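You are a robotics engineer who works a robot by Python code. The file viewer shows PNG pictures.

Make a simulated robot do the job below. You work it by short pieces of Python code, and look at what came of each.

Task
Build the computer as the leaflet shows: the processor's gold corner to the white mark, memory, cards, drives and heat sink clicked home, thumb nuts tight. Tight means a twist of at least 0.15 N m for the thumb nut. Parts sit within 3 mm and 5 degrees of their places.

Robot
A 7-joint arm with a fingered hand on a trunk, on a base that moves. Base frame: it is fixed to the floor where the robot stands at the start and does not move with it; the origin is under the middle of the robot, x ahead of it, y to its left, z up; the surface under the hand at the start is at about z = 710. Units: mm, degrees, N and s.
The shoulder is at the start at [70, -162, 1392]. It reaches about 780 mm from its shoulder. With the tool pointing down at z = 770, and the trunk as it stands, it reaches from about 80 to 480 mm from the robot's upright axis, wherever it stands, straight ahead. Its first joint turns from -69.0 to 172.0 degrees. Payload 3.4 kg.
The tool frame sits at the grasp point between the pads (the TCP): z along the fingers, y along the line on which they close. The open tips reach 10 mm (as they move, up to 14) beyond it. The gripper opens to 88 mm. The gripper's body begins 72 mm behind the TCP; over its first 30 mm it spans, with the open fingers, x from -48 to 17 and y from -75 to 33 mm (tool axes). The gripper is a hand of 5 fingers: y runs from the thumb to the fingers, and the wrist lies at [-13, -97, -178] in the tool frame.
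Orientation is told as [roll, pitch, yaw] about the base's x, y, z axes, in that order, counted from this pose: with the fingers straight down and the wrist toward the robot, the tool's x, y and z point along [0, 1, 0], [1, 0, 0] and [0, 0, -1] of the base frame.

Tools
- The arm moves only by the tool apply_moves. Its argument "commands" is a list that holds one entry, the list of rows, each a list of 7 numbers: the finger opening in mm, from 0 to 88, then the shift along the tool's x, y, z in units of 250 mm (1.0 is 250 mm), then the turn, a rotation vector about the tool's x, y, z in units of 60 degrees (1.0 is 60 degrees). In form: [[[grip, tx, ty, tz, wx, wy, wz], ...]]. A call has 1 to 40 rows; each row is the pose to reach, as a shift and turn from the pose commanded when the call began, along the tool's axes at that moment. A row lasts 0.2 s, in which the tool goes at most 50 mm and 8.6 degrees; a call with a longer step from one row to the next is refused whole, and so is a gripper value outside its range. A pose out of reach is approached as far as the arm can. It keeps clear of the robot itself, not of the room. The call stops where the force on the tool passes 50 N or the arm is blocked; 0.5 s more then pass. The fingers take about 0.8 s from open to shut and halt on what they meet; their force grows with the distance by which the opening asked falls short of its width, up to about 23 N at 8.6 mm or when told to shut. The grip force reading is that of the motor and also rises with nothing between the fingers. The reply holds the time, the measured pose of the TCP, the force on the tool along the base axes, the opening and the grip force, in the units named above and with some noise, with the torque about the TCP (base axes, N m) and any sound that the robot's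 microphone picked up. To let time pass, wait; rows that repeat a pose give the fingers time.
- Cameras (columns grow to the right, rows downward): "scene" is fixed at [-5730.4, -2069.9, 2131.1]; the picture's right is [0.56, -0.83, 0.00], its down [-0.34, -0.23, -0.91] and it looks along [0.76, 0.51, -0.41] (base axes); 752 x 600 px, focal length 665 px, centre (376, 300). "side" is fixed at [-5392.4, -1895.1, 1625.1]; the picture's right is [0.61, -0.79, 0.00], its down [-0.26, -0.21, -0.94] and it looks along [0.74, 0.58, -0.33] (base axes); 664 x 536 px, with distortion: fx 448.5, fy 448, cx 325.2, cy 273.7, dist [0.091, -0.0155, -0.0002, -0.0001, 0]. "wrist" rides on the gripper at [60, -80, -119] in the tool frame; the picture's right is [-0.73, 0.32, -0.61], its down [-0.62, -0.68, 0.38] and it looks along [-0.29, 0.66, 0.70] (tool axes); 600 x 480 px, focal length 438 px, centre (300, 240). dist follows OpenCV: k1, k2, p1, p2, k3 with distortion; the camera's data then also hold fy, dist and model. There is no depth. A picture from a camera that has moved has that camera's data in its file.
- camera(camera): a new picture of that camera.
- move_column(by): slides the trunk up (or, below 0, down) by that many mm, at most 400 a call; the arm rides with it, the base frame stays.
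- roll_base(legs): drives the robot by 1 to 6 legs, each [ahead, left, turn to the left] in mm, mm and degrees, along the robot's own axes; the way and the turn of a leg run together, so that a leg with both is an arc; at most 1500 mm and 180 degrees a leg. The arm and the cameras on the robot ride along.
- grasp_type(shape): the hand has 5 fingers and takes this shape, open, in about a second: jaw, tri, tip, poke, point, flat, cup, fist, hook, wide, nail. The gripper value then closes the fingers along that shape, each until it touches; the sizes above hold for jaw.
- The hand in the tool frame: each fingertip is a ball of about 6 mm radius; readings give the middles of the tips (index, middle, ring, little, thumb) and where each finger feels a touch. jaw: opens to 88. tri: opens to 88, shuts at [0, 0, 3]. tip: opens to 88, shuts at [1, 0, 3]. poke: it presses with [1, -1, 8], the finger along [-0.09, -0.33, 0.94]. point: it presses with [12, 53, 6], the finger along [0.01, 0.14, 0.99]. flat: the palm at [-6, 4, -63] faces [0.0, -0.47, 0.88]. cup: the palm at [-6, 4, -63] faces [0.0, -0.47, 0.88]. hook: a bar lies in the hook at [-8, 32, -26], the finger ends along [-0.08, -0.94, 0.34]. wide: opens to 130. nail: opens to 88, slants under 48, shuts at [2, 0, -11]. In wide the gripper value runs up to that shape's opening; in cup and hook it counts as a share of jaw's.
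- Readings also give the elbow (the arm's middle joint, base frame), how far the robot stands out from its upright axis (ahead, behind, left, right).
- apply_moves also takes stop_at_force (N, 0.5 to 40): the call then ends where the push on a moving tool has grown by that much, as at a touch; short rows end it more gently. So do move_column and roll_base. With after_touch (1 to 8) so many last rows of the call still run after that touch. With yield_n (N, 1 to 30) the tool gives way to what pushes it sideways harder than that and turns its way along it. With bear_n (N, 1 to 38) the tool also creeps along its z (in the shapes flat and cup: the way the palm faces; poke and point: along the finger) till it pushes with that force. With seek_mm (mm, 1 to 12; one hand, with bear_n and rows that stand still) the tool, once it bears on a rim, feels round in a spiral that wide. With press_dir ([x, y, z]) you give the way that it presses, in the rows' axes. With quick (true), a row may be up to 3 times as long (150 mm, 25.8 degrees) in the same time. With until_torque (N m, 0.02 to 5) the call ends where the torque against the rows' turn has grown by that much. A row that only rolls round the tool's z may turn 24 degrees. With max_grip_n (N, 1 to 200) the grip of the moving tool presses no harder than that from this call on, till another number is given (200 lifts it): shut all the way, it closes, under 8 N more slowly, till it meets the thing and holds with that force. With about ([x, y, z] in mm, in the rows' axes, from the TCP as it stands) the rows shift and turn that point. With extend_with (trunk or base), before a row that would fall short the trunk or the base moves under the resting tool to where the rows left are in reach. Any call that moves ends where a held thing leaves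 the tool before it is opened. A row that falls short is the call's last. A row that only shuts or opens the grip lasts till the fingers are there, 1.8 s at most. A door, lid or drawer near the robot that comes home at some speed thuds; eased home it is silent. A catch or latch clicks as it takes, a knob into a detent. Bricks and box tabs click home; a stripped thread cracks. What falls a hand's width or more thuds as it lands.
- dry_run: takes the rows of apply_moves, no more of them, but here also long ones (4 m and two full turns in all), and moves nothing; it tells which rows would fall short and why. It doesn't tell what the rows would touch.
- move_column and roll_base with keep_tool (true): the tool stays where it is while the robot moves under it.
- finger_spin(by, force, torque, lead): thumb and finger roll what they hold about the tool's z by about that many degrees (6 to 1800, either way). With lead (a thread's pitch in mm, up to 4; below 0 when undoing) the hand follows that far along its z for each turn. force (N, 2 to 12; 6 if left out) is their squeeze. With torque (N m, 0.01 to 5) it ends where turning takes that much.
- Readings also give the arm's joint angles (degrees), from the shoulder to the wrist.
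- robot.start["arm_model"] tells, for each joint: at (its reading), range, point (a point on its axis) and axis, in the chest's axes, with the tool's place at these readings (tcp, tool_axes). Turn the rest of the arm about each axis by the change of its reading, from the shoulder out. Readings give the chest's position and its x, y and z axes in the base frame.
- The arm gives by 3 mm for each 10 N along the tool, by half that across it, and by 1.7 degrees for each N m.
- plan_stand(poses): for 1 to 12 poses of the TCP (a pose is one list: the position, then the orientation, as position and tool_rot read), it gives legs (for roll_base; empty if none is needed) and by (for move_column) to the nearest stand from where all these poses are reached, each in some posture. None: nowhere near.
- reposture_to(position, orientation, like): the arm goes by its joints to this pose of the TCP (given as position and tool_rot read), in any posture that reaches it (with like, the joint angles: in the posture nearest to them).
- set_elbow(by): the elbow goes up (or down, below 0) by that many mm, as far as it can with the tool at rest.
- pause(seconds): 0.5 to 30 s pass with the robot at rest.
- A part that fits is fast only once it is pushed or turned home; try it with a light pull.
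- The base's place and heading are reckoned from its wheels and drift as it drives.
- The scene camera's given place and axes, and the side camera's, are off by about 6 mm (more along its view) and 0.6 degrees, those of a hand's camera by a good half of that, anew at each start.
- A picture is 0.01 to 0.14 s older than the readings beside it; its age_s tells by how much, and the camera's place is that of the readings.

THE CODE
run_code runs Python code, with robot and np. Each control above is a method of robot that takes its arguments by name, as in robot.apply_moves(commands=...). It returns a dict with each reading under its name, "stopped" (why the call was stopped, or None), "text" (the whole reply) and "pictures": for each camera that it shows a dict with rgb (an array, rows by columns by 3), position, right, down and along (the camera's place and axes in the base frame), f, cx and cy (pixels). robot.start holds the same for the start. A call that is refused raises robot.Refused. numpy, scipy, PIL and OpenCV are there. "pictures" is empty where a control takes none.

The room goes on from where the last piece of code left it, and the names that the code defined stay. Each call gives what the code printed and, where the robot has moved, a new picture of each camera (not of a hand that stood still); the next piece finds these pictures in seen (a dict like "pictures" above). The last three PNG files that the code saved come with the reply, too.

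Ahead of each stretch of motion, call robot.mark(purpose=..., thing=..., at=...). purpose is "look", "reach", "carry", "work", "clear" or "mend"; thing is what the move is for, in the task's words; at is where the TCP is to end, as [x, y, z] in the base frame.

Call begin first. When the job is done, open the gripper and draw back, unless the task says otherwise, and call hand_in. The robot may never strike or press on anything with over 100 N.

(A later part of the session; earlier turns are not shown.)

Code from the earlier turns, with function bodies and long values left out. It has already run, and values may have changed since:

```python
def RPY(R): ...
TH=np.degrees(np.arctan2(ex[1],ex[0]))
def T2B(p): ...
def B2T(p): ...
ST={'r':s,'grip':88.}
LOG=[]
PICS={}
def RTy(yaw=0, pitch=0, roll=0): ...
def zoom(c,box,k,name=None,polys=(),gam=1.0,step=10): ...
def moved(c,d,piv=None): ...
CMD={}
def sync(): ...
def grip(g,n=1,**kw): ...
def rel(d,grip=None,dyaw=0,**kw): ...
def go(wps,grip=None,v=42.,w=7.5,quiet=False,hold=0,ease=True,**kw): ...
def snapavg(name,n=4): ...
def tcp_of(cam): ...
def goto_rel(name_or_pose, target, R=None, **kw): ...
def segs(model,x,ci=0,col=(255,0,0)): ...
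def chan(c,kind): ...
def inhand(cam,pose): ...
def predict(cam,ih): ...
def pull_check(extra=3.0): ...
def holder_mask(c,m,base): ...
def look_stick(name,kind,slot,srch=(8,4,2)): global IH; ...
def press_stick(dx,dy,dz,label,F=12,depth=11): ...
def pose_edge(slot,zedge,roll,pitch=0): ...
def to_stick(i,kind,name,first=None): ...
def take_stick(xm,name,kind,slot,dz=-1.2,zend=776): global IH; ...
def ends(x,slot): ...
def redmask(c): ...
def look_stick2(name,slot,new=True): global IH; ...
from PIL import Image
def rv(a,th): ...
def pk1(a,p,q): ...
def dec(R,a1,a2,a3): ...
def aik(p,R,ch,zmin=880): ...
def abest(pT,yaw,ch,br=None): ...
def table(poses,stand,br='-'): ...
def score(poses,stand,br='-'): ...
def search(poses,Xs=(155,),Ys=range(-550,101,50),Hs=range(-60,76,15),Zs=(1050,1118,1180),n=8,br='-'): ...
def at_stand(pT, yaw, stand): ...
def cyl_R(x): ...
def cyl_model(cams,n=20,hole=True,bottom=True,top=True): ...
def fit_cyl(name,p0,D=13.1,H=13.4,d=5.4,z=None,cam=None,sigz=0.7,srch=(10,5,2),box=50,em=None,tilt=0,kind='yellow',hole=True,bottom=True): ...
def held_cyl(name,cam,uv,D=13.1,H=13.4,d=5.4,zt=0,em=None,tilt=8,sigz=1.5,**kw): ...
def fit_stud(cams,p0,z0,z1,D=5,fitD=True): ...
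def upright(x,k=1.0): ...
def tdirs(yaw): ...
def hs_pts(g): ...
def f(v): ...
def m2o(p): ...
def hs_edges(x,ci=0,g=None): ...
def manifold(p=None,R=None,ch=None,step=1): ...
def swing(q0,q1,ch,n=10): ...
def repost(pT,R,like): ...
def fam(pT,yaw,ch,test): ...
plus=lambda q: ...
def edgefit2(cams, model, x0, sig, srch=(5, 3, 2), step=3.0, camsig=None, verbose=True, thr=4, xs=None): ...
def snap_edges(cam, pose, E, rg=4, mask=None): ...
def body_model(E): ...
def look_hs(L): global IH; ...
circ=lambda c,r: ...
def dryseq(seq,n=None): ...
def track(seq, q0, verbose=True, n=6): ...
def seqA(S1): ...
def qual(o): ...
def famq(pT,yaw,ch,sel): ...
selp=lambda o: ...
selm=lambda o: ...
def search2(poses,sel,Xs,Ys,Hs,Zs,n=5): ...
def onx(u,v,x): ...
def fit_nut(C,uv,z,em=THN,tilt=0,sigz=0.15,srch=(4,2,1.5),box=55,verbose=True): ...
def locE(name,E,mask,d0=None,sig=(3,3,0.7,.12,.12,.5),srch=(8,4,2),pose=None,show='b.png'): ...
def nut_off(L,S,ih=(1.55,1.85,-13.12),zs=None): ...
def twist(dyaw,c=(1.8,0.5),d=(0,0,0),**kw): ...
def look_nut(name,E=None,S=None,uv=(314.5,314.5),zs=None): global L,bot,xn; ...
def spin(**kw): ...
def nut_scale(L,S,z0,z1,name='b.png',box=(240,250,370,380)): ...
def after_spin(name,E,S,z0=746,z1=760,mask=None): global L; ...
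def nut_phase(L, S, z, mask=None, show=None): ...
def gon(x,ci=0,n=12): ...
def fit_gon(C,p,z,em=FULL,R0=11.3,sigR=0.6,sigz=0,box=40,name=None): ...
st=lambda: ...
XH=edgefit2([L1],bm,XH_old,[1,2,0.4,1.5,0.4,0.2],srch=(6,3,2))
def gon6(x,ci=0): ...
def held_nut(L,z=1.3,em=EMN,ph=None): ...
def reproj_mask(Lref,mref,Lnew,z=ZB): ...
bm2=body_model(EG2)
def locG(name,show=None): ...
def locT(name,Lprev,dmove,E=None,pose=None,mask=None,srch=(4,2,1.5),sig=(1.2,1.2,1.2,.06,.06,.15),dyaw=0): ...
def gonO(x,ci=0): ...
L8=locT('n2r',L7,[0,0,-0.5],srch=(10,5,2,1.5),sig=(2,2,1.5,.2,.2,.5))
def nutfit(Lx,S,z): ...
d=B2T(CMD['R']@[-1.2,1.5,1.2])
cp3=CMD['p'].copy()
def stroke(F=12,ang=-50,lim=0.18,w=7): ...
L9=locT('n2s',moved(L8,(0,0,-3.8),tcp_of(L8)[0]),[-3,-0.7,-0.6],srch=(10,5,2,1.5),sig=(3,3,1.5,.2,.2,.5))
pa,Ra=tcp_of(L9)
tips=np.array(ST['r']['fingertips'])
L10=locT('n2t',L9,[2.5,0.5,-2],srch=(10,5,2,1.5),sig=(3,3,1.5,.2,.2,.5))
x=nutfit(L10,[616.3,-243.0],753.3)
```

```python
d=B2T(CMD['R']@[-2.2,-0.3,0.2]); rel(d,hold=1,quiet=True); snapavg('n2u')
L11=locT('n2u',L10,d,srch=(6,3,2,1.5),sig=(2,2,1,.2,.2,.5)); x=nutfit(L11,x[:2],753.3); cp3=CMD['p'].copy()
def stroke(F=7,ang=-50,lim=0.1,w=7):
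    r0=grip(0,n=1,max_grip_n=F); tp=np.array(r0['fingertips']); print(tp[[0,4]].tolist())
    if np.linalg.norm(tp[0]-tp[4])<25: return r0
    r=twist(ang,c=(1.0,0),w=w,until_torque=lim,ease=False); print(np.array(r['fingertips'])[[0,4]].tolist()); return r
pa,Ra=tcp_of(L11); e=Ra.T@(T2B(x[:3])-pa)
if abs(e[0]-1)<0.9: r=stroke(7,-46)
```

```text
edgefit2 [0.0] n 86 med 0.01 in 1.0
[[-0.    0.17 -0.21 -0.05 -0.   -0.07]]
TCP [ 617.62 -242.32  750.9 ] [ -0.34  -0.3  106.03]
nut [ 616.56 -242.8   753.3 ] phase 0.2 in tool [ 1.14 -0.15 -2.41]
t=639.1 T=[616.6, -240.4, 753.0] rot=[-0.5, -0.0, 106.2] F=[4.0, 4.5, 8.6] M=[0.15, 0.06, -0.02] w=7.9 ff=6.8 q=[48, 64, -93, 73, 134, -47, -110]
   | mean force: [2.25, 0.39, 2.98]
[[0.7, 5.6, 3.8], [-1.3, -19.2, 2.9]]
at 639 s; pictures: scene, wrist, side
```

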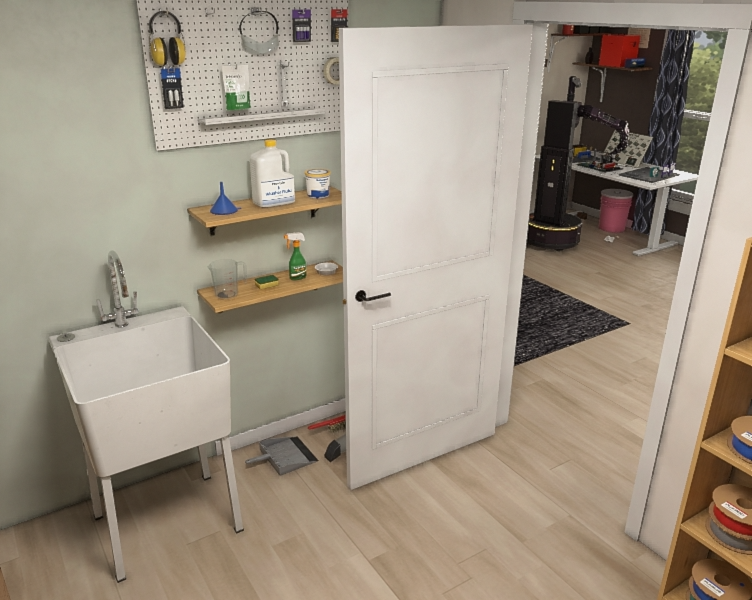

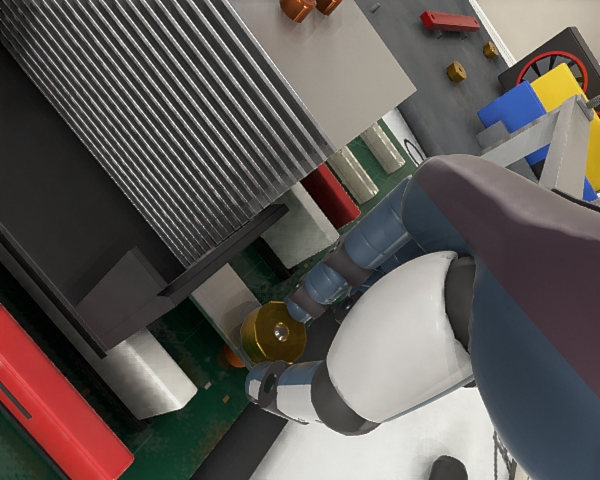

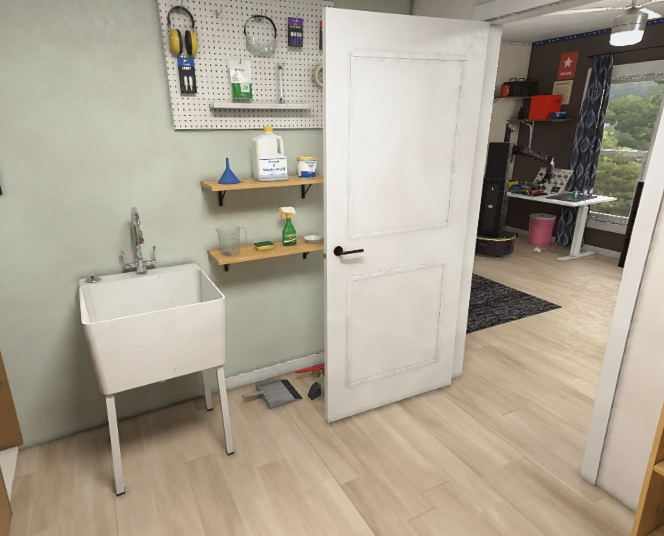

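```python
print(ST['r']['text'][:700])
snapavg('n2v'); L12=locT('n2v',L11,[3.3,3.5,3.5],srch=(12,6,3,1.5),sig=(3,3,2,.2,.2,.5))
pa,Ra=tcp_of(L12); print((Ra.T@(T2B(x[:3])-pa)).round(2)); tips=np.array(ST['r']['fingertips'])
zoom(L12,(225,255,355,395),8,'a.png',gam=0.6,polys=segs(gonO,x)+[([pa+Ra@t],(0,255,255)) for t in tips[[0,4]]]+segs(bm2,XH,col=(0,255,255)));
Image.fromarray(np.hstack([zoom(PICS[k],(225,200,400,400),4,gam=0.6) for k in ('n2u','n2v')])).save('b.png')
r=robot.camera(camera='wrist'); print(r['text'][:600])
```

```text
time_s: 639.1
position: [469.8, -466.1, 753.0]
tool_rot: [-0.5, 0.0, 82.7]
wrist_force: [5.5, 2.5, 8.6]
mean force: [2.25, 0.39, 2.98]
wrist_torque: [0.16, 0.0, -0.02]
width: 7.9
finger_force: 6.8
shape: tip
fingertips: [[0.7, 5.6, 3.8], [-7.0, -3.3, -40.3], [-20.9, -5.5, -46.1], [-31.2, -6.8, -52.7], [-1.3, -19.2, 2.9]]
joint angles: [48.0, 63.7, -92.6, 72.8, 133.9, -47.1, -110.4]
elbow: [277.0, -562.1, 1115.8]
joints allow a turn about the tool's z of: [90.0, -120.0]
trunk travel left (down, up): [-711.0, 229.0]
robot x, y, heading: [113.8, -126.5, -3.7]
stands out: [428.0, 261.0, 261.0, 496.0]
chest position: [116.7, -128.6, 1224.0]
chest axes: [[0.9982, -0.0598, -0.0005], [0.0598, 0.9982
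edgefit2 [0.0] n 101 med 0.22 in 0.99
[[-1.72 -0.29 -0.57 -0.04 -0.03 -0.15]]
TCP [ 619.51 -239.29  753.79] [ -0.36  -0.25 105.88]
[ 3.8  -2.57  0.46]
taken
at 639 s; pictures: a.png, b.png
```

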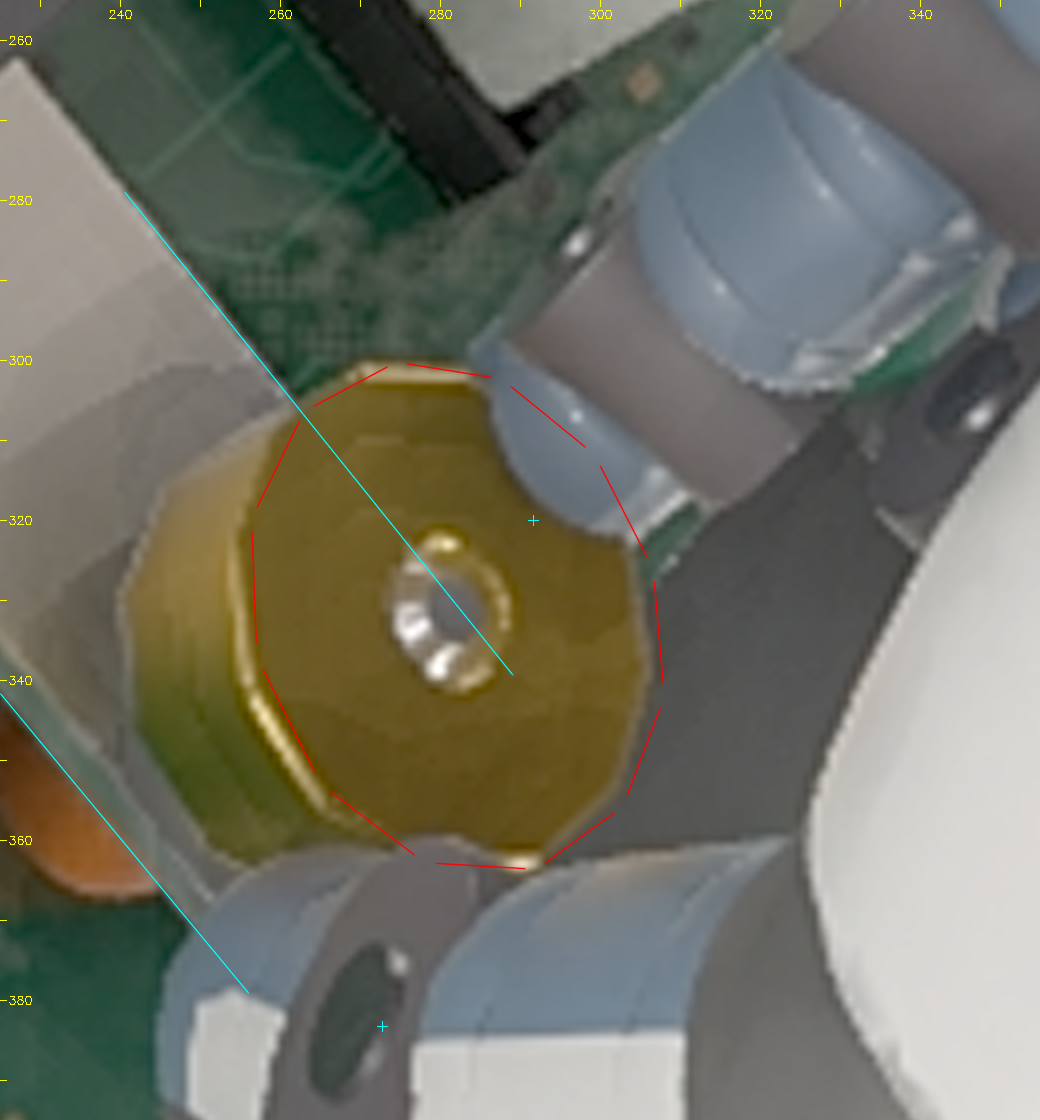

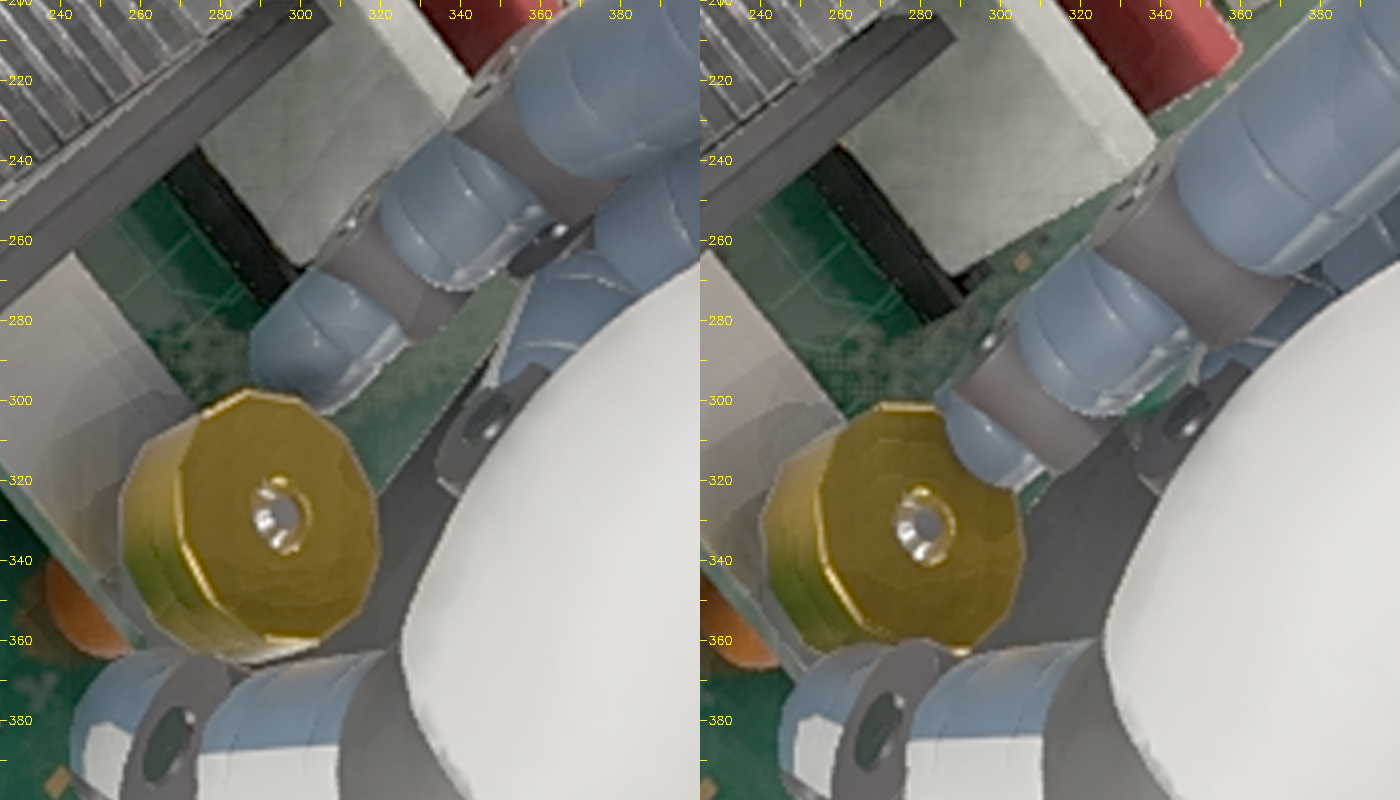

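```python
for l in LOG:
    t=l.get('time_s',0)
    if 295<t<456 or t>560:
        print(t,B2T(l['position']).round(1).tolist(),round(l['tool_rot'][2]-TH),B2T(l['wrist_force']).round(1).tolist(),B2T(l['wrist_torque']).round(2).tolist(),l['width'],l['finger_force'],l['shape'],np.array(l['fingertips'])[[0,4]].tolist(),[s[7:] for s in l['text'].split('\n') if s.startswith('touch')])
ks=['n1v','n1w','n1x','n1y']
for k in ks: print(k,B2T(PICS[k]['tcp']).round(1),B2T(tcp_of(PICS[k]['loc'])[0]).round(1) if 'loc' in PICS[k] else None,PICS[k]['tips'][[0,4]].tolist())
Image.fromarray(np.hstack([zoom(PICS[k],(240,260,345,400),4,gam=0.6) for k in ks])).save('b.png')
```

```text
305.1 [459.9, -245.7, 739.5] -78 [0.1, 2.0, 1.8] [-0.12, -0.04, 0.04] 21.6 0.0 nail [[7.5, 15.4, -10.3], [-3.6, -16.8, -10.7]] ['[[7.9, 43.3, -23.6], -, -, -, -]']
306.1 [459.8, -248.8, 778.9] -87 [-0.0, -0.4, -0.7] [-0.01, 0.01, 0.01] 30.2 0.0 nail [[1.3, 22.5, -9.5], [1.2, -21.5, -10.8]] []
307.0 [459.9, -248.6, 778.5] -87 [-0.7, -0.5, -0.8] [0.02, 0.01, 0.01] 80.7 0.1 tip [[0.0, 47.6, 2.3], [0.5, -49.4, 1.6]] []
308.5 [460.4, -250.4, 776.6] -87 [0.1, 0.0, -1.0] [-0.0, 0.01, 0.02] 37.4 3.4 tip [[0.2, 24.2, 3.7], [0.1, -26.2, 2.8]] []
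310.0 [460.9, -251.3, 756.0] -87 [-0.1, 0.5, 0.2] [-0.05, -0.0, 0.03] 30.9 0.3 tip [[0.2, 20.4, 2.4], [0.2, -22.5, 2.2]] []
310.5 [461.3, -249.4, 754.8] -87 [0.3, -0.3, -0.1] [-0.01, -0.02, 0.01] 30.9 0.1 tip [[0.2, 20.4, 2.4], [0.2, -22.5, 2.2]] []
348.8 [460.2, -249.5, 753.1] -87 [0.4, 0.4, -0.5] [-0.03, -0.0, -0.03] 23.6 0.0 tip [[7.4, 16.0, 3.2], [-6.2, -19.2, 2.9]] []
386.1 [462.5, -248.6, 750.8] -77 [0.1, 1.1, 0.6] [0.01, 0.01, 0.02] 26.6 0.0 tip [[0.0, 18.1, 3.1], [0.2, -18.7, 2.0]] []
387.6 [462.9, -248.7, 750.8] -77 [2.2, 0.4, -0.1] [-0.01, 0.03, 0.0] 18.0 8.0 tip [[0.8, 13.1, 2.8], [0.0, -15.7, 2.3]] ['[[-1.3, 9.6, 3.0], -, -, -, [-0.4, -12.0, 2.3]]']
390.1 [462.5, -249.4, 750.1] -105 [-0.1, -2.3, 0.2] [0.01, -0.03, 0.12] 16.8 18.0 tip [[0.8, 11.7, 3.1], [-3.8, -14.4, 2.1]] ['[[-0.3, 9.8, 2.6], -, -, -, [-2.0, -10.8, 2.4]]']
390.7 [461.8, -248.6, 750.1] -105 [-2.6, -1.7, 0.9] [-0.06, 0.01, 0.03] 16.8 17.7 tip [[2.4, 13.1, 2.8], [-2.3, -14.0, 1.1]] ['[[2.1, 9.6, 3.3], -, -, -, [-2.2, -10.6, 0.7]]']
392.0 [461.7, -248.6, 749.9] -105 [0.4, 0.2, 0.1] [0.01, 0.0, -0.01] 27.4 0.0 tip [[0.5, 18.6, 3.2], [-0.9, -20.5, 2.1]] []
393.2 [462.0, -249.2, 749.8] -84 [0.2, 0.5, 0.8] [-0.0, 0.01, 0.01] 27.7 0.0 tip [[0.5, 18.6, 3.2], [-0.9, -20.5, 2.1]] []
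412.1 [461.4, -248.4, 751.9] -84 [0.4, -0.2, 0.8] [0.01, 0.01, -0.02] 25.4 0.1 tip [[6.2, 18.1, 3.0], [-5.8, -17.7, 1.9]] []
446.9 [461.2, -247.7, 749.9] -84 [0.1, 0.3, 0.2] [-0.0, -0.02, -0.02] 23.2 0.1 tip [[5.6, 17.8, 3.1], [-4.7, -19.2, 2.9]] []
448.2 [461.2, -249.8, 751.0] -69 [-0.9, 0.0, 0.0] [-0.02, 0.01, -0.01] 26.2 0.0 tip [[-0.2, 18.8, 2.5], [-0.2, -20.9, 2.9]] []
450.3 [460.1, -249.2, 750.8] -69 [-0.1, -0.8, 0.7] [-0.06, 0.02, 0.02] 13.6 23.7 tip [[0.7, 12.2, 3.2], [0.1, -15.0, 1.5]] ['[[1.3, 8.7, 3.0], -, -, -, [-0.3, -10.8, 2.0]]']
452.1 [462.0, -250.1, 750.0] -106 [1.1, -1.8, -0.6] [-0.04, -0.03, 0.25] 11.9 22.8 tip [[1.3, 9.9, 3.0], [-9.4, -15.0, 0.9]] ['[[0.6, 9.1, 2.8], -, -, -, [-7.3, -12.2, 1.6]]']
453.4 [461.7, -249.9, 751.9] -106 [-0.4, -0.6, 0.4] [0.01, 0.0, 0.01] 32.7 0.0 tip [[0.2, 21.2, 2.2], [0.2, -22.9, 2.1]] []
454.6 [451.0, -248.6, 811.5] -92 [0.4, -0.8, -1.0] [0.06, 0.01, -0.01] 32.7 0.1 tip [[0.2, 21.2, 2.2], [0.2, -22.9, 2.1]] []
561.7 [612.8, -246.2, 752.7] 56 [0.0, 0.2, 0.9] [-0.01, -0.0, 0.0] 22.5 0.0 tip [[-0.3, 16.0, 2.7], [-0.8, -14.5, 2.1]] ['[[-0.6, 10.9, 3.2], -, -, -, -]']
563.8 [611.8, -245.3, 752.0] 109 [1.2, -0.7, -0.3] [-0.01, -0.0, 0.02] 30.9 0.1 tip [[-0.1, 20.1, 3.5], [0.0, -20.6, 2.5]] []
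565.5 [612.6, -246.9, 751.8] 109 [-0.1, -1.3, 0.6] [0.02, 0.04, -0.07] 15.1 23.7 tip [[1.0, 13.1, 2.9], [0.0, -12.8, 2.2]] ['[[1.4, 10.3, 2.8], -, -, -, [0.3, -10.0, 2.3]]']
567.1 [611.5, -244.6, 751.9] 65 [-1.3, 2.2, 1.1] [0.04, -0.0, 0.02] 11.9 22.7 tip [[2.1, 9.3, 2.2], [-5.5, -9.9, 1.1]] ['[[1.2, 8.8, 2.0], -, -, -, [-5.1, -9.6, 1.1]]']
568.3 [612.4, -245.1, 751.4] 65 [-0.3, 0.3, 1.0] [0.01, 0.03, 0.0] 27.6 0.1 tip [[0.4, 20.8, 1.9], [-1.0, -21.2, 3.1]] []
570.2 [612.0, -244.8, 751.4] 110 [-0.5, 0.3, -0.7] [-0.04, -0.01, -0.02] 28.2 0.0 tip [[0.4, 20.8, 1.9], [-1.0, -21.2, 3.1]] []
570.8 [612.5, -244.6, 750.9] 110 [0.3, -0.5, -0.4] [-0.02, 0.01, 0.0] 28.2 0.1 tip [[0.4, 20.8, 1.9], [-1.0, -21.2, 3.1]] []
572.2 [613.6, -242.5, 753.2] 110 [0.2, 0.1, 7.5] [-0.09, -0.05, -0.01] 4.6 22.3 tip [[0.9, 8.1, 3.5], [0.1, -11.8, 2.9]] ['[[0.9, 8.6, 3.8], -, -, -, [-1.1, -12.5, 2.5]]']
574.4 [607.0, -237.0, 747.1] 70 [2.7, 6.8, -3.3] [0.0, -0.01, 0.01] 0.1 23.1 tip [[4.7, -12.0, -3.4], [-0.3, 16.8, -8.7]] ['[[0.6, -7.0, -2.4], -, -, -, -]']
576.4 [604.7, -241.2, 747.0] 71 [1.3, -0.7, -0.1] [0.04, -0.05, 0.04] 1.2 3.7 tip [[4.0, -8.5, -0.8], [-1.0, 15.7, -6.9]] ['[[1.1, -3.4, 1.2], -, -, -, [-0.9, 4.8, -9.9]]']
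583.8 [603.3, -237.4, 752.8] 71 [-0.1, 0.6, 0.0] [-0.04, 0.06, 0.0] 29.6 0.0 tip [[0.2, 20.9, 4.1], [0.3, -22.8, 2.2]] ['[-, -, -, -, [15.6, -29.9, -53.8]]']
585.7 [612.7, -244.5, 753.0] 110 [-0.3, 0.4, -0.4] [0.0, -0.01, 0.02] 29.5 0.0 tip [[0.2, 20.9, 4.1], [-0.4, -21.7, 2.3]] []
586.4 [612.1, -244.7, 750.7] 107 [0.3, -1.9, -0.7] [0.0, 0.0, 0.0] 24.5 0.1 tip [[-0.1, 15.8, 2.9], [0.6, -19.3, 2.1]] []
587.5 [612.6, -245.6, 750.2] 107 [0.5, 0.1, 0.0] [-0.02, -0.04, 0.03] 16.1 15.1 tip [[0.1, 12.1, 3.3], [-0.4, -14.9, 2.1]] ['[[0.5, 9.1, 2.6], -, -, -, [-0.4, -10.6, 1.8]]']
589.2 [612.6, -244.4, 750.7] 76 [0.1, -0.8, 0.1] [0.03, -0.01, 0.04] 15.4 14.7 tip [[0.7, 9.9, 2.3], [0.0, -13.9, 2.3]] ['[[0.9, 9.1, 1.9], -, -, -, [-0.4, -11.9, 2.0]]']
590.7 [613.0, -243.8, 748.4] 77 [-0.2, -0.5, 0.2] [-0.01, -0.04, -0.01] 24.4 0.0 tip [[0.0, 17.5, 4.6], [0.1, -18.8, 2.1]] []
592.1 [613.0, -244.3, 748.2] 104 [0.4, -0.4, 0.0] [0.03, 0.03, 0.0] 24.5 0.1 tip [[0.0, 17.5, 4.6], [0.1, -18.8, 2.1]] []
630.3 [612.7, -243.9, 758.2] 152 [3.7, 1.8, 1.6] [0.01, 0.17, -0.12] 31.5 0.1 tip [[0.1, 22.9, 2.9], [0.2, -22.8, 1.7]] []
632.8 [612.0, -246.1, 752.4] 110 [-0.2, 0.6, -0.7] [-0.02, -0.01, 0.02] 24.8 0.1 tip [[0.7, 19.0, 3.8], [-0.6, -20.4, 3.6]] []
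633.4 [612.1, -245.8, 751.3] 106 [-0.4, 0.2, -0.8] [0.02, -0.01, 0.03] 24.9 0.1 tip [[0.7, 19.0, 3.8], [-0.6, -20.4, 3.6]] []
634.7 [609.1, -246.8, 751.8] 106 [-5.3, -1.4, 1.3] [-0.02, 0.05, -0.01] 12.3 11.7 tip [[1.5, 7.0, 2.1], [3.0, -11.4, 1.8]] ['[[1.3, 6.9, 2.4], -, -, -, [1.7, -11.5, 1.4]]']
636.8 [610.8, -244.0, 751.6] 106 [-0.2, -0.7, 0.1] [0.03, 0.0, -0.05] 27.3 0.1 tip [[-0.3, 20.2, 4.1], [-0.1, -21.5, 3.0]] []
637.5 [610.9, -244.0, 749.5] 106 [-0.6, 0.3, 0.3] [0.02, 0.04, -0.03] 27.3 0.0 tip [[-0.3, 20.2, 4.1], [-0.1, -21.5, 3.0]] []
638.0 [613.5, -242.4, 750.4] 106 [-0.3, -0.3, 0.0] [-0.0, 0.01, 0.01] 27.3 0.0 tip [[-0.3, 20.2, 4.1], [-0.1, -21.5, 3.0]] []
639.1 [616.6, -240.4, 753.0] 106 [4.0, 4.5, 8.6] [0.15, 0.06, -0.02] 7.9 6.8 tip [[0.7, 5.6, 3.8], [-1.3, -19.2, 2.9]] []
n1v [ 461.8 -248.6  750.1] [ 463.  -243.8  750.5] [[2.4, 13.1, 2.8], [-2.3, -14.0, 1.1]]
n1w [ 461.4 -248.4  751.9] [ 463.1 -244.2  751.3] [[6.2, 18.1, 3.0], [-5.8, -17.7, 1.9]]
n1x [ 461.2 -247.7  749.9] [ 463.1 -244.2  750.2] [[5.6, 17.8, 3.1], [-4.7, -19.2, 2.9]]
n1y [ 462.  -250.1  750. ] [ 464.9 -245.9  750.5] [[1.3, 9.9, 3.0], [-9.4, -15.0, 0.9]]
at 639 s; pictures: b.png
```

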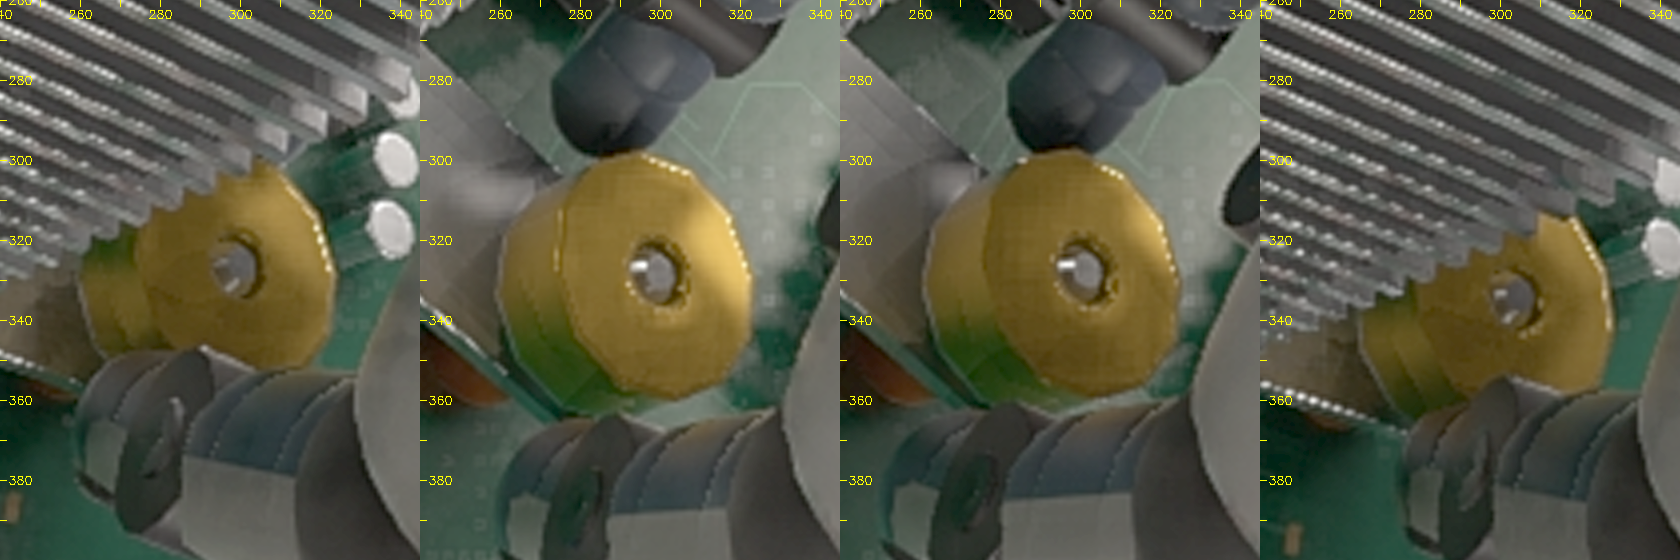

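```python
r=go([(CMD['p'],CMD['R'],26.)],max_grip_n=200); snapavg('n2w')
L13=locT('n2w',L11,[0,0,0],srch=(8,4,2,1.5),sig=(2,2,1.5,.2,.2,.5)); x=nutfit(L13,x[:2],753.3); print(r['fingertips'])
zoom(L13,(235,275,345,385),8,'a.png',gam=0.65,polys=segs(gonO,x));
```

```text
t=641.8 T=[618.7, -240.2, 753.6] rot=[-0.4, 0.0, 106.2] F=[-0.2, -0.2, 0.6] M=[-0.0, -0.02, 0.0] w=25.6 ff=0.1 q=[48, 64, -92, 73, 134, -47, -110] err=[3.6, 1.9, 3.9]
   | mean force: [0.59, 0.07, -0.47]
edgefit2 [0.0] n 19 med 0.71 in 0.63
[[ 0.88 -0.17  0.31  0.01 -0.   -0.14]]
TCP [ 618.75 -242.56  751.23] [ -0.35  -0.31 105.88]
nut [ 615.26 -242.45  753.3 ] phase 16.1 in tool [ 3.31  1.07 -2.08]
[[0.5, 19.0, 4.5], [-6.9, -4.4, -40.9], [-20.9, -6.2, -46.8], [-30.4, -6.8, -51.7], [0.0, -20.2, 2.4]]
at 642 s; pictures: scene, wrist, side, a.png
```

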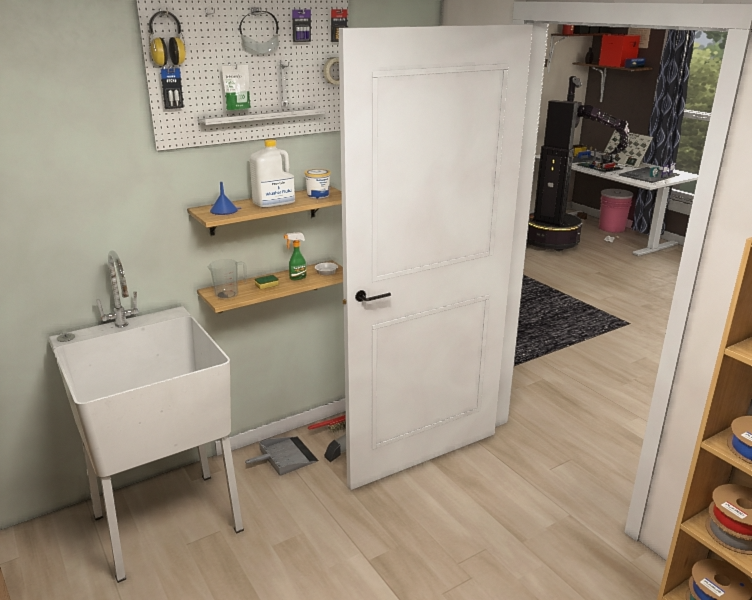

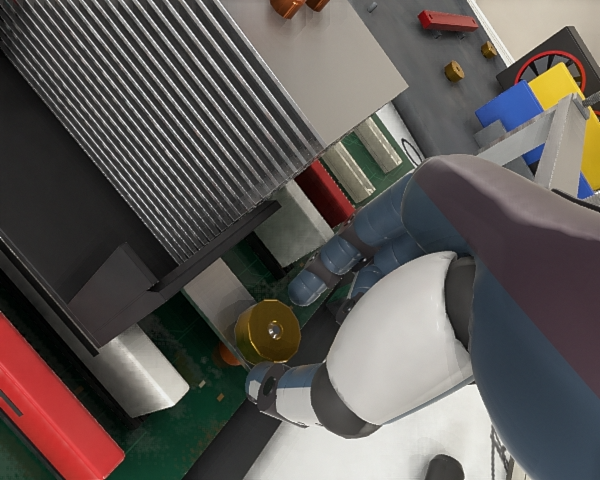

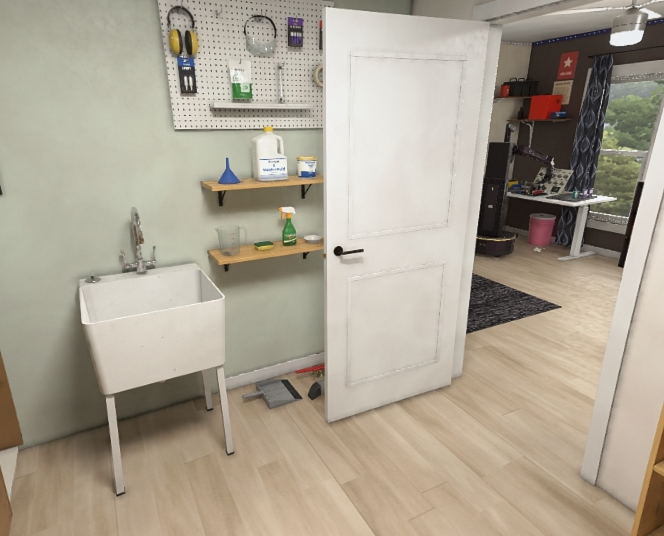

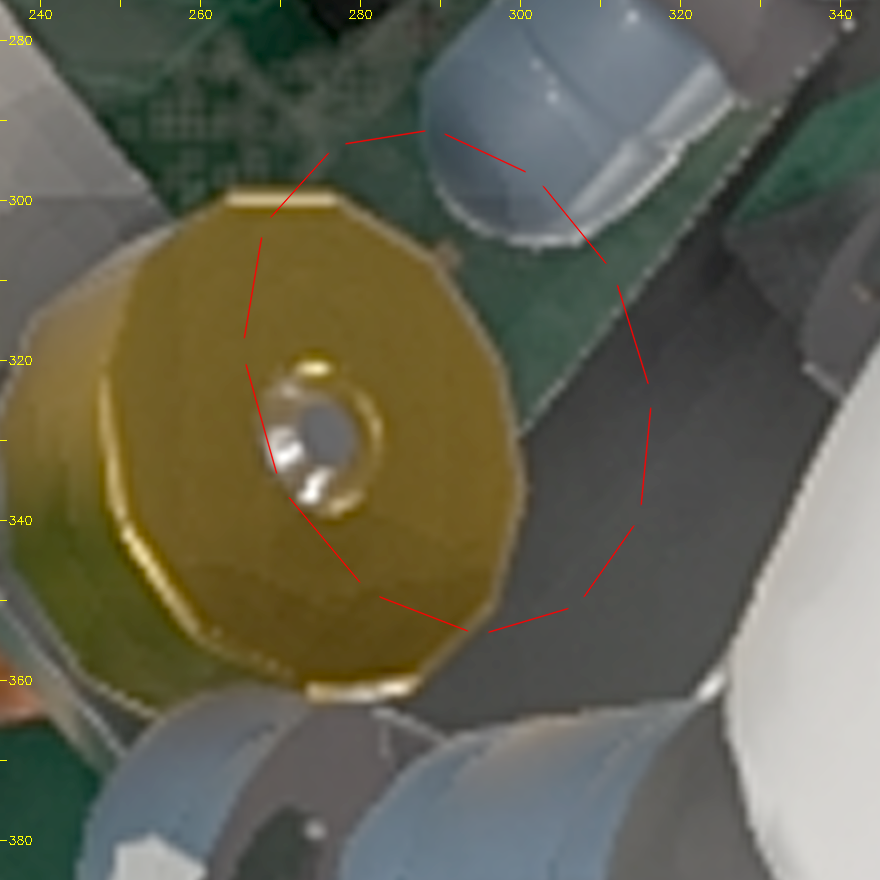

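```python
L13=locT('n2w',L12,[1.8,0.3,0.5],srch=(8,4,2,1.5),sig=(2,2,1.5,.2,.2,.5)); x=nutfit(L13,[616.3,-242.8],753.3)
sync(); pa,Ra=tcp_of(L13); e=Ra.T@(T2B(x[:3])-pa)
yw=RPY(Ra)[2]-TH; flat=(x[3]+15-100)%30+100; print(yw,flat)
flat=flat if flat<118 else flat-30
dz=751.6-B2T(pa)[2]; R=RTy(flat); tg=x[:2]-B2T(R@[1.0,0,0])[:2]
robot.mark(purpose='work',thing='thumb nut',at=(CMD['p']+T2B([*(tg-B2T(pa)[:2]),dz])).tolist())
goto_rel((pa,Ra),[*tg,751.6],R=R,v=4,w=5,hold=1); snapavg('n2x')
c=moved(L13,(0,0,flat-yw),pa)
L14=locT('n2x',c,[*(tg-B2T(pa)[:2]),dz],srch=(10,5,2,1.5),sig=(2,2,1.5,.3,.3,.5)); x=nutfit(L14,x[:2],753.3)
zoom(L14,(235,275,345,385),8,'a.png',gam=0.65,polys=segs(gonO,x));
```

```text
edgefit2 [0.0] n 102 med 0.05 in 0.94
[[-0.1   0.03  0.63 -0.04 -0.01 -0.08]]
TCP [ 621.36 -239.09  754.87] [ -0.36  -0.21 105.8 ]
nut [ 616.1  -243.64  753.29] phase 7.8 in tool [ 6.3  -2.95  1.53]
105.79941493083666 112.81988224204727
t=642.8 T=[609.4, -246.8, 746.4] rot=[0.1, 0.1, 113.5] F=[0.4, 0.2, 0.2] M=[-0.01, 0.01, -0.03] w=25.5 ff=0.1 q=[48, 62, -92, 70, 132, -52, -116] err=[-5.0, -2.5, -3.9]
edgefit2 [0.0] n 29 med 0.28 in 0.66
[[-0.88  0.39 -0.74 -0.03 -0.    0.2 ]]
TCP [ 615.8  -242.81  750.82] [ -0.35  -0.19 113.02]
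nut [ 617.43 -244.53  753.29] phase 14.9 in tool [-0.84 -2.21 -2.48]
at 643 s; pictures: scene, wrist, side, a.png
```

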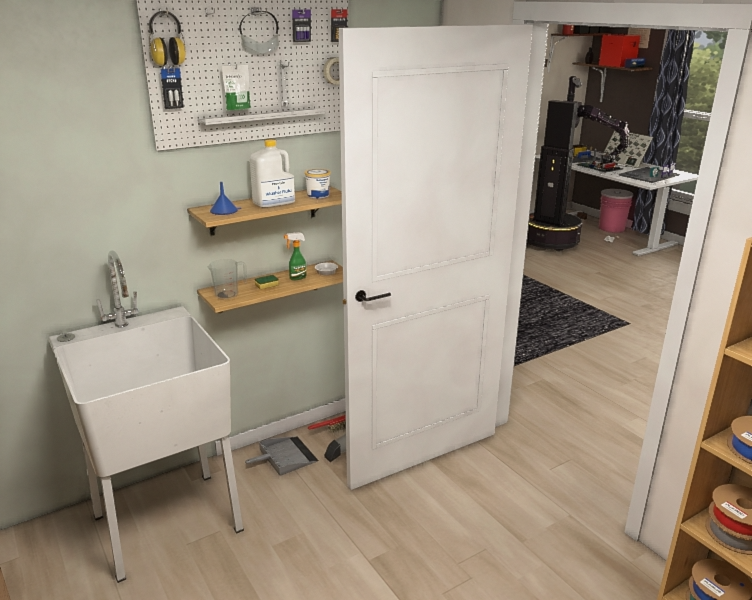

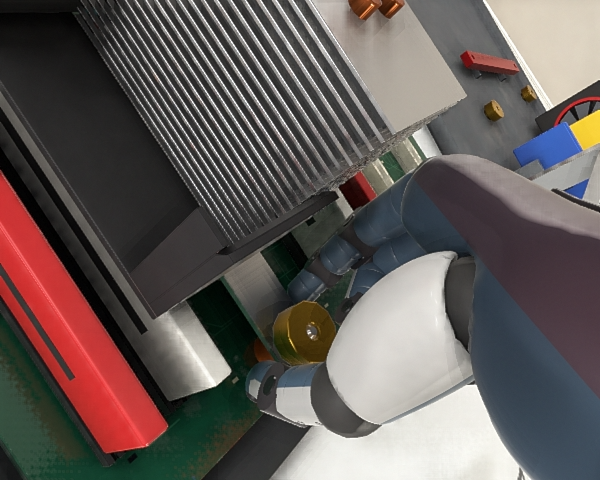

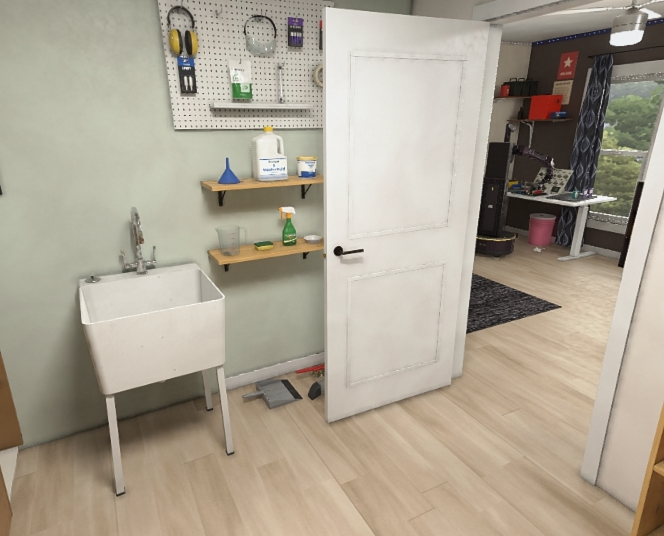

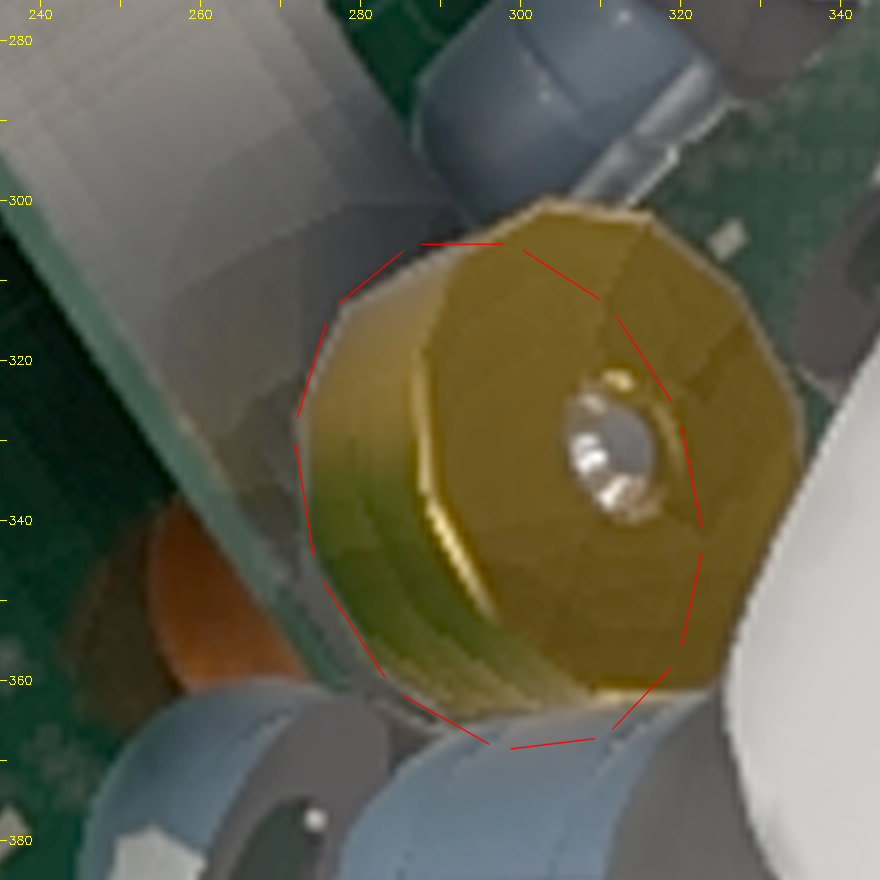

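```python
CMD['p']=CMD['p']-T2B([3.6,1.9,3.9])
L14=locT('n2x',c,np.array([*(tg-B2T(pa)[:2]),dz])-[4.5,2.2,3.9],srch=(10,5,2,1.5),sig=(2,2,1.5,.3,.3,.5)); x=nutfit(L14,[616.2,-243.5],753.3)
pa,Ra=tcp_of(L14); tg=x[:2]-B2T(Ra@[1.0,0,0])[:2]; d=np.array([*tg,751.5])-B2T(pa); print(d)
if np.abs(d).max()<7:
    rel(d,v=4,hold=1); snapavg('n2y')
    L15=locT('n2y',L14,d,srch=(10,5,2,1.5),sig=(2,2,1.5,.3,.3,.5)); x=nutfit(L15,x[:2],753.3)
    zoom(L15,(235,275,345,385),8,'a.png',gam=0.65,polys=segs(gonO,x));
```

```text
edgefit2 [0.0] n 72 med 0.06 in 0.96
[[ 0.62 -0.84  0.88 -0.08  0.13 -0.18]]
TCP [ 613.18 -246.53  748.39] [ -0.21  -0.19 112.64]
nut [ 616.31 -243.26  753.3 ] phase 7.6 in tool [-4.16  1.83 -4.89]
[4.05041685 3.65422381 3.1119282 ]
t=643.6 T=[613.6, -244.4, 749.9] rot=[0.1, 0.2, 113.4] F=[-1.0, -0.1, -0.1] M=[-0.01, -0.01, 0.0] w=25.0 ff=0.1 q=[48, 62, -92, 70, 132, -53, -115] err=[-1.3, -1.8, 0.4]
edgefit2 [0.0] n 84 med 0.03 in 1.0
[[-0.27  0.1  -0.64 -0.12  0.04  0.03]]
TCP [ 616.84 -243.01  750.64] [ -0.13  -0.1  112.67]
nut [ 616.37 -243.38  753.3 ] phase 7.5 in tool [ 0.57 -0.16 -2.67]
at 644 s; pictures: scene, wrist, side, a.png
```

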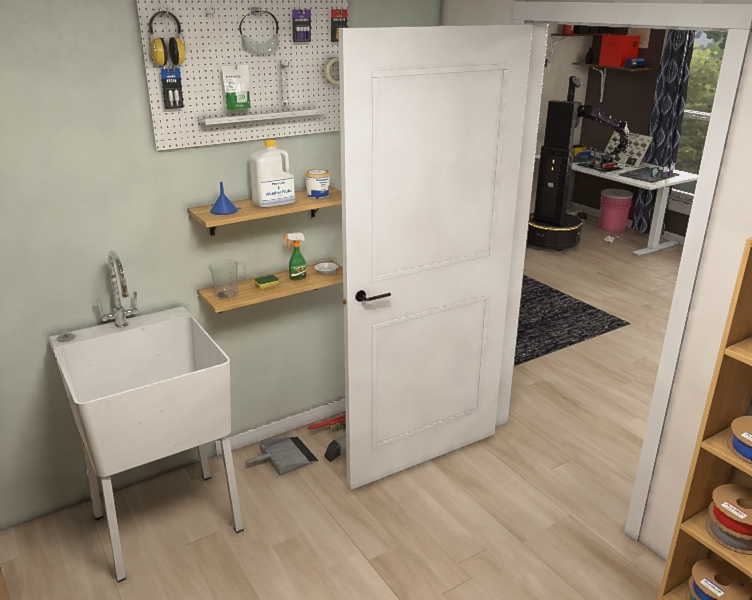

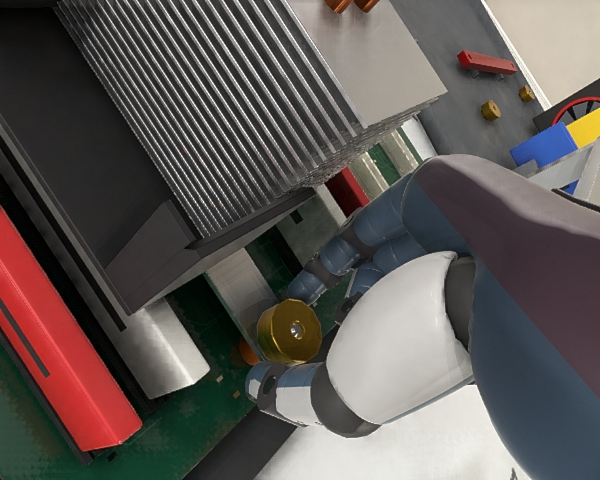

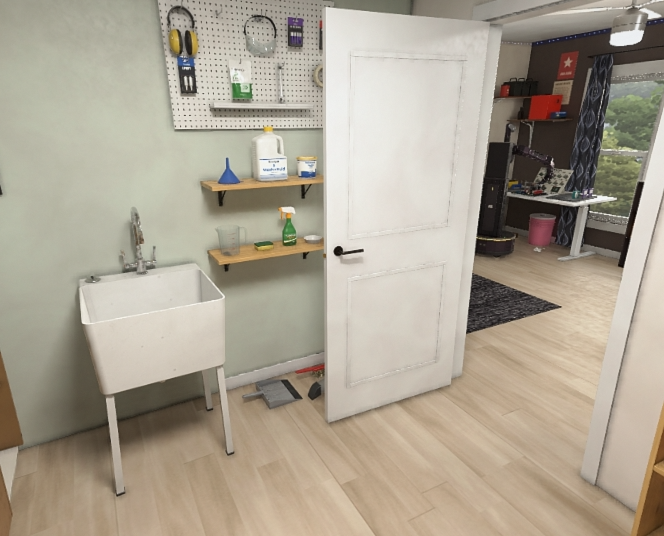

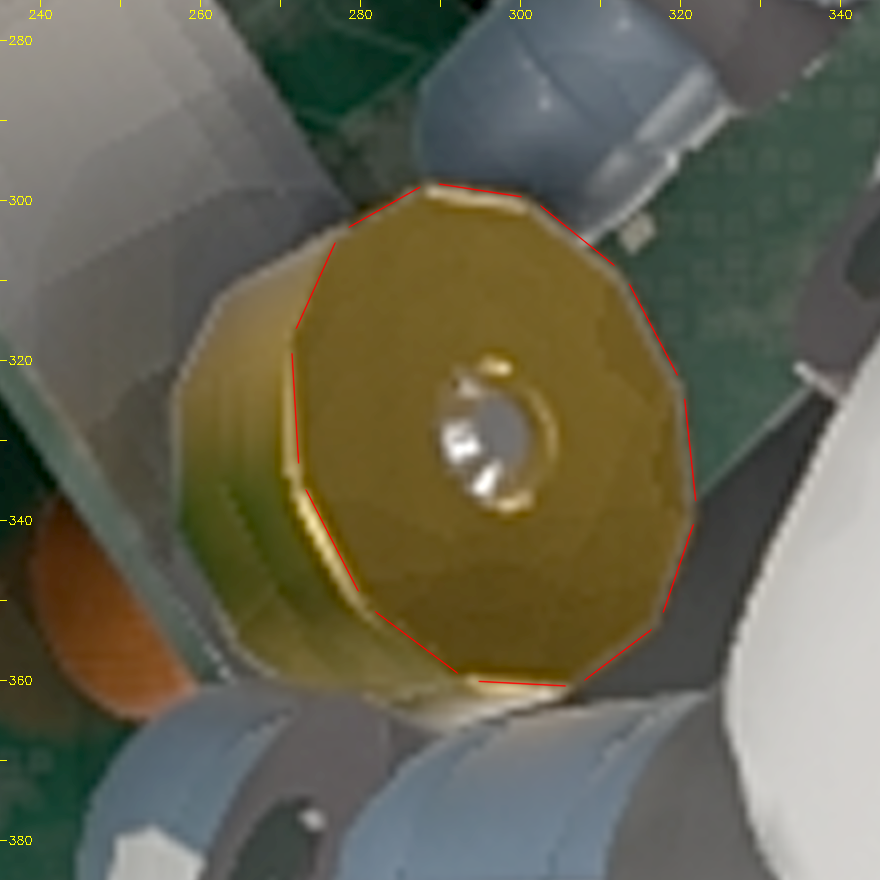

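```python
r=grip(14,n=1); tp=np.array(r['fingertips']); print(tp[[0,4]].tolist()); snapavg('n2z')
zoom(PICS['n2z'],(235,275,345,385),8,'a.png',gam=0.65);
```

```text
t=644.9 T=[615.8, -242.2, 751.9] rot=[-0.1, 0.1, 113.2] F=[3.6, 2.9, 2.4] M=[-0.22, 0.11, 0.02] w=13.4 ff=3.2 q=[49, 62, -92, 70, 132, -53, -114]
   | mean force: [3.27, 0.38, 3.4]
   | touch: [[1.8, 7.0, 1.2], -, -, -, [-1.4, -11.3, 3.1]]
[[1.3, 8.7, 2.4], [-1.8, -13.1, 2.2]]
at 645 s; pictures: scene, wrist, side, a.png
```

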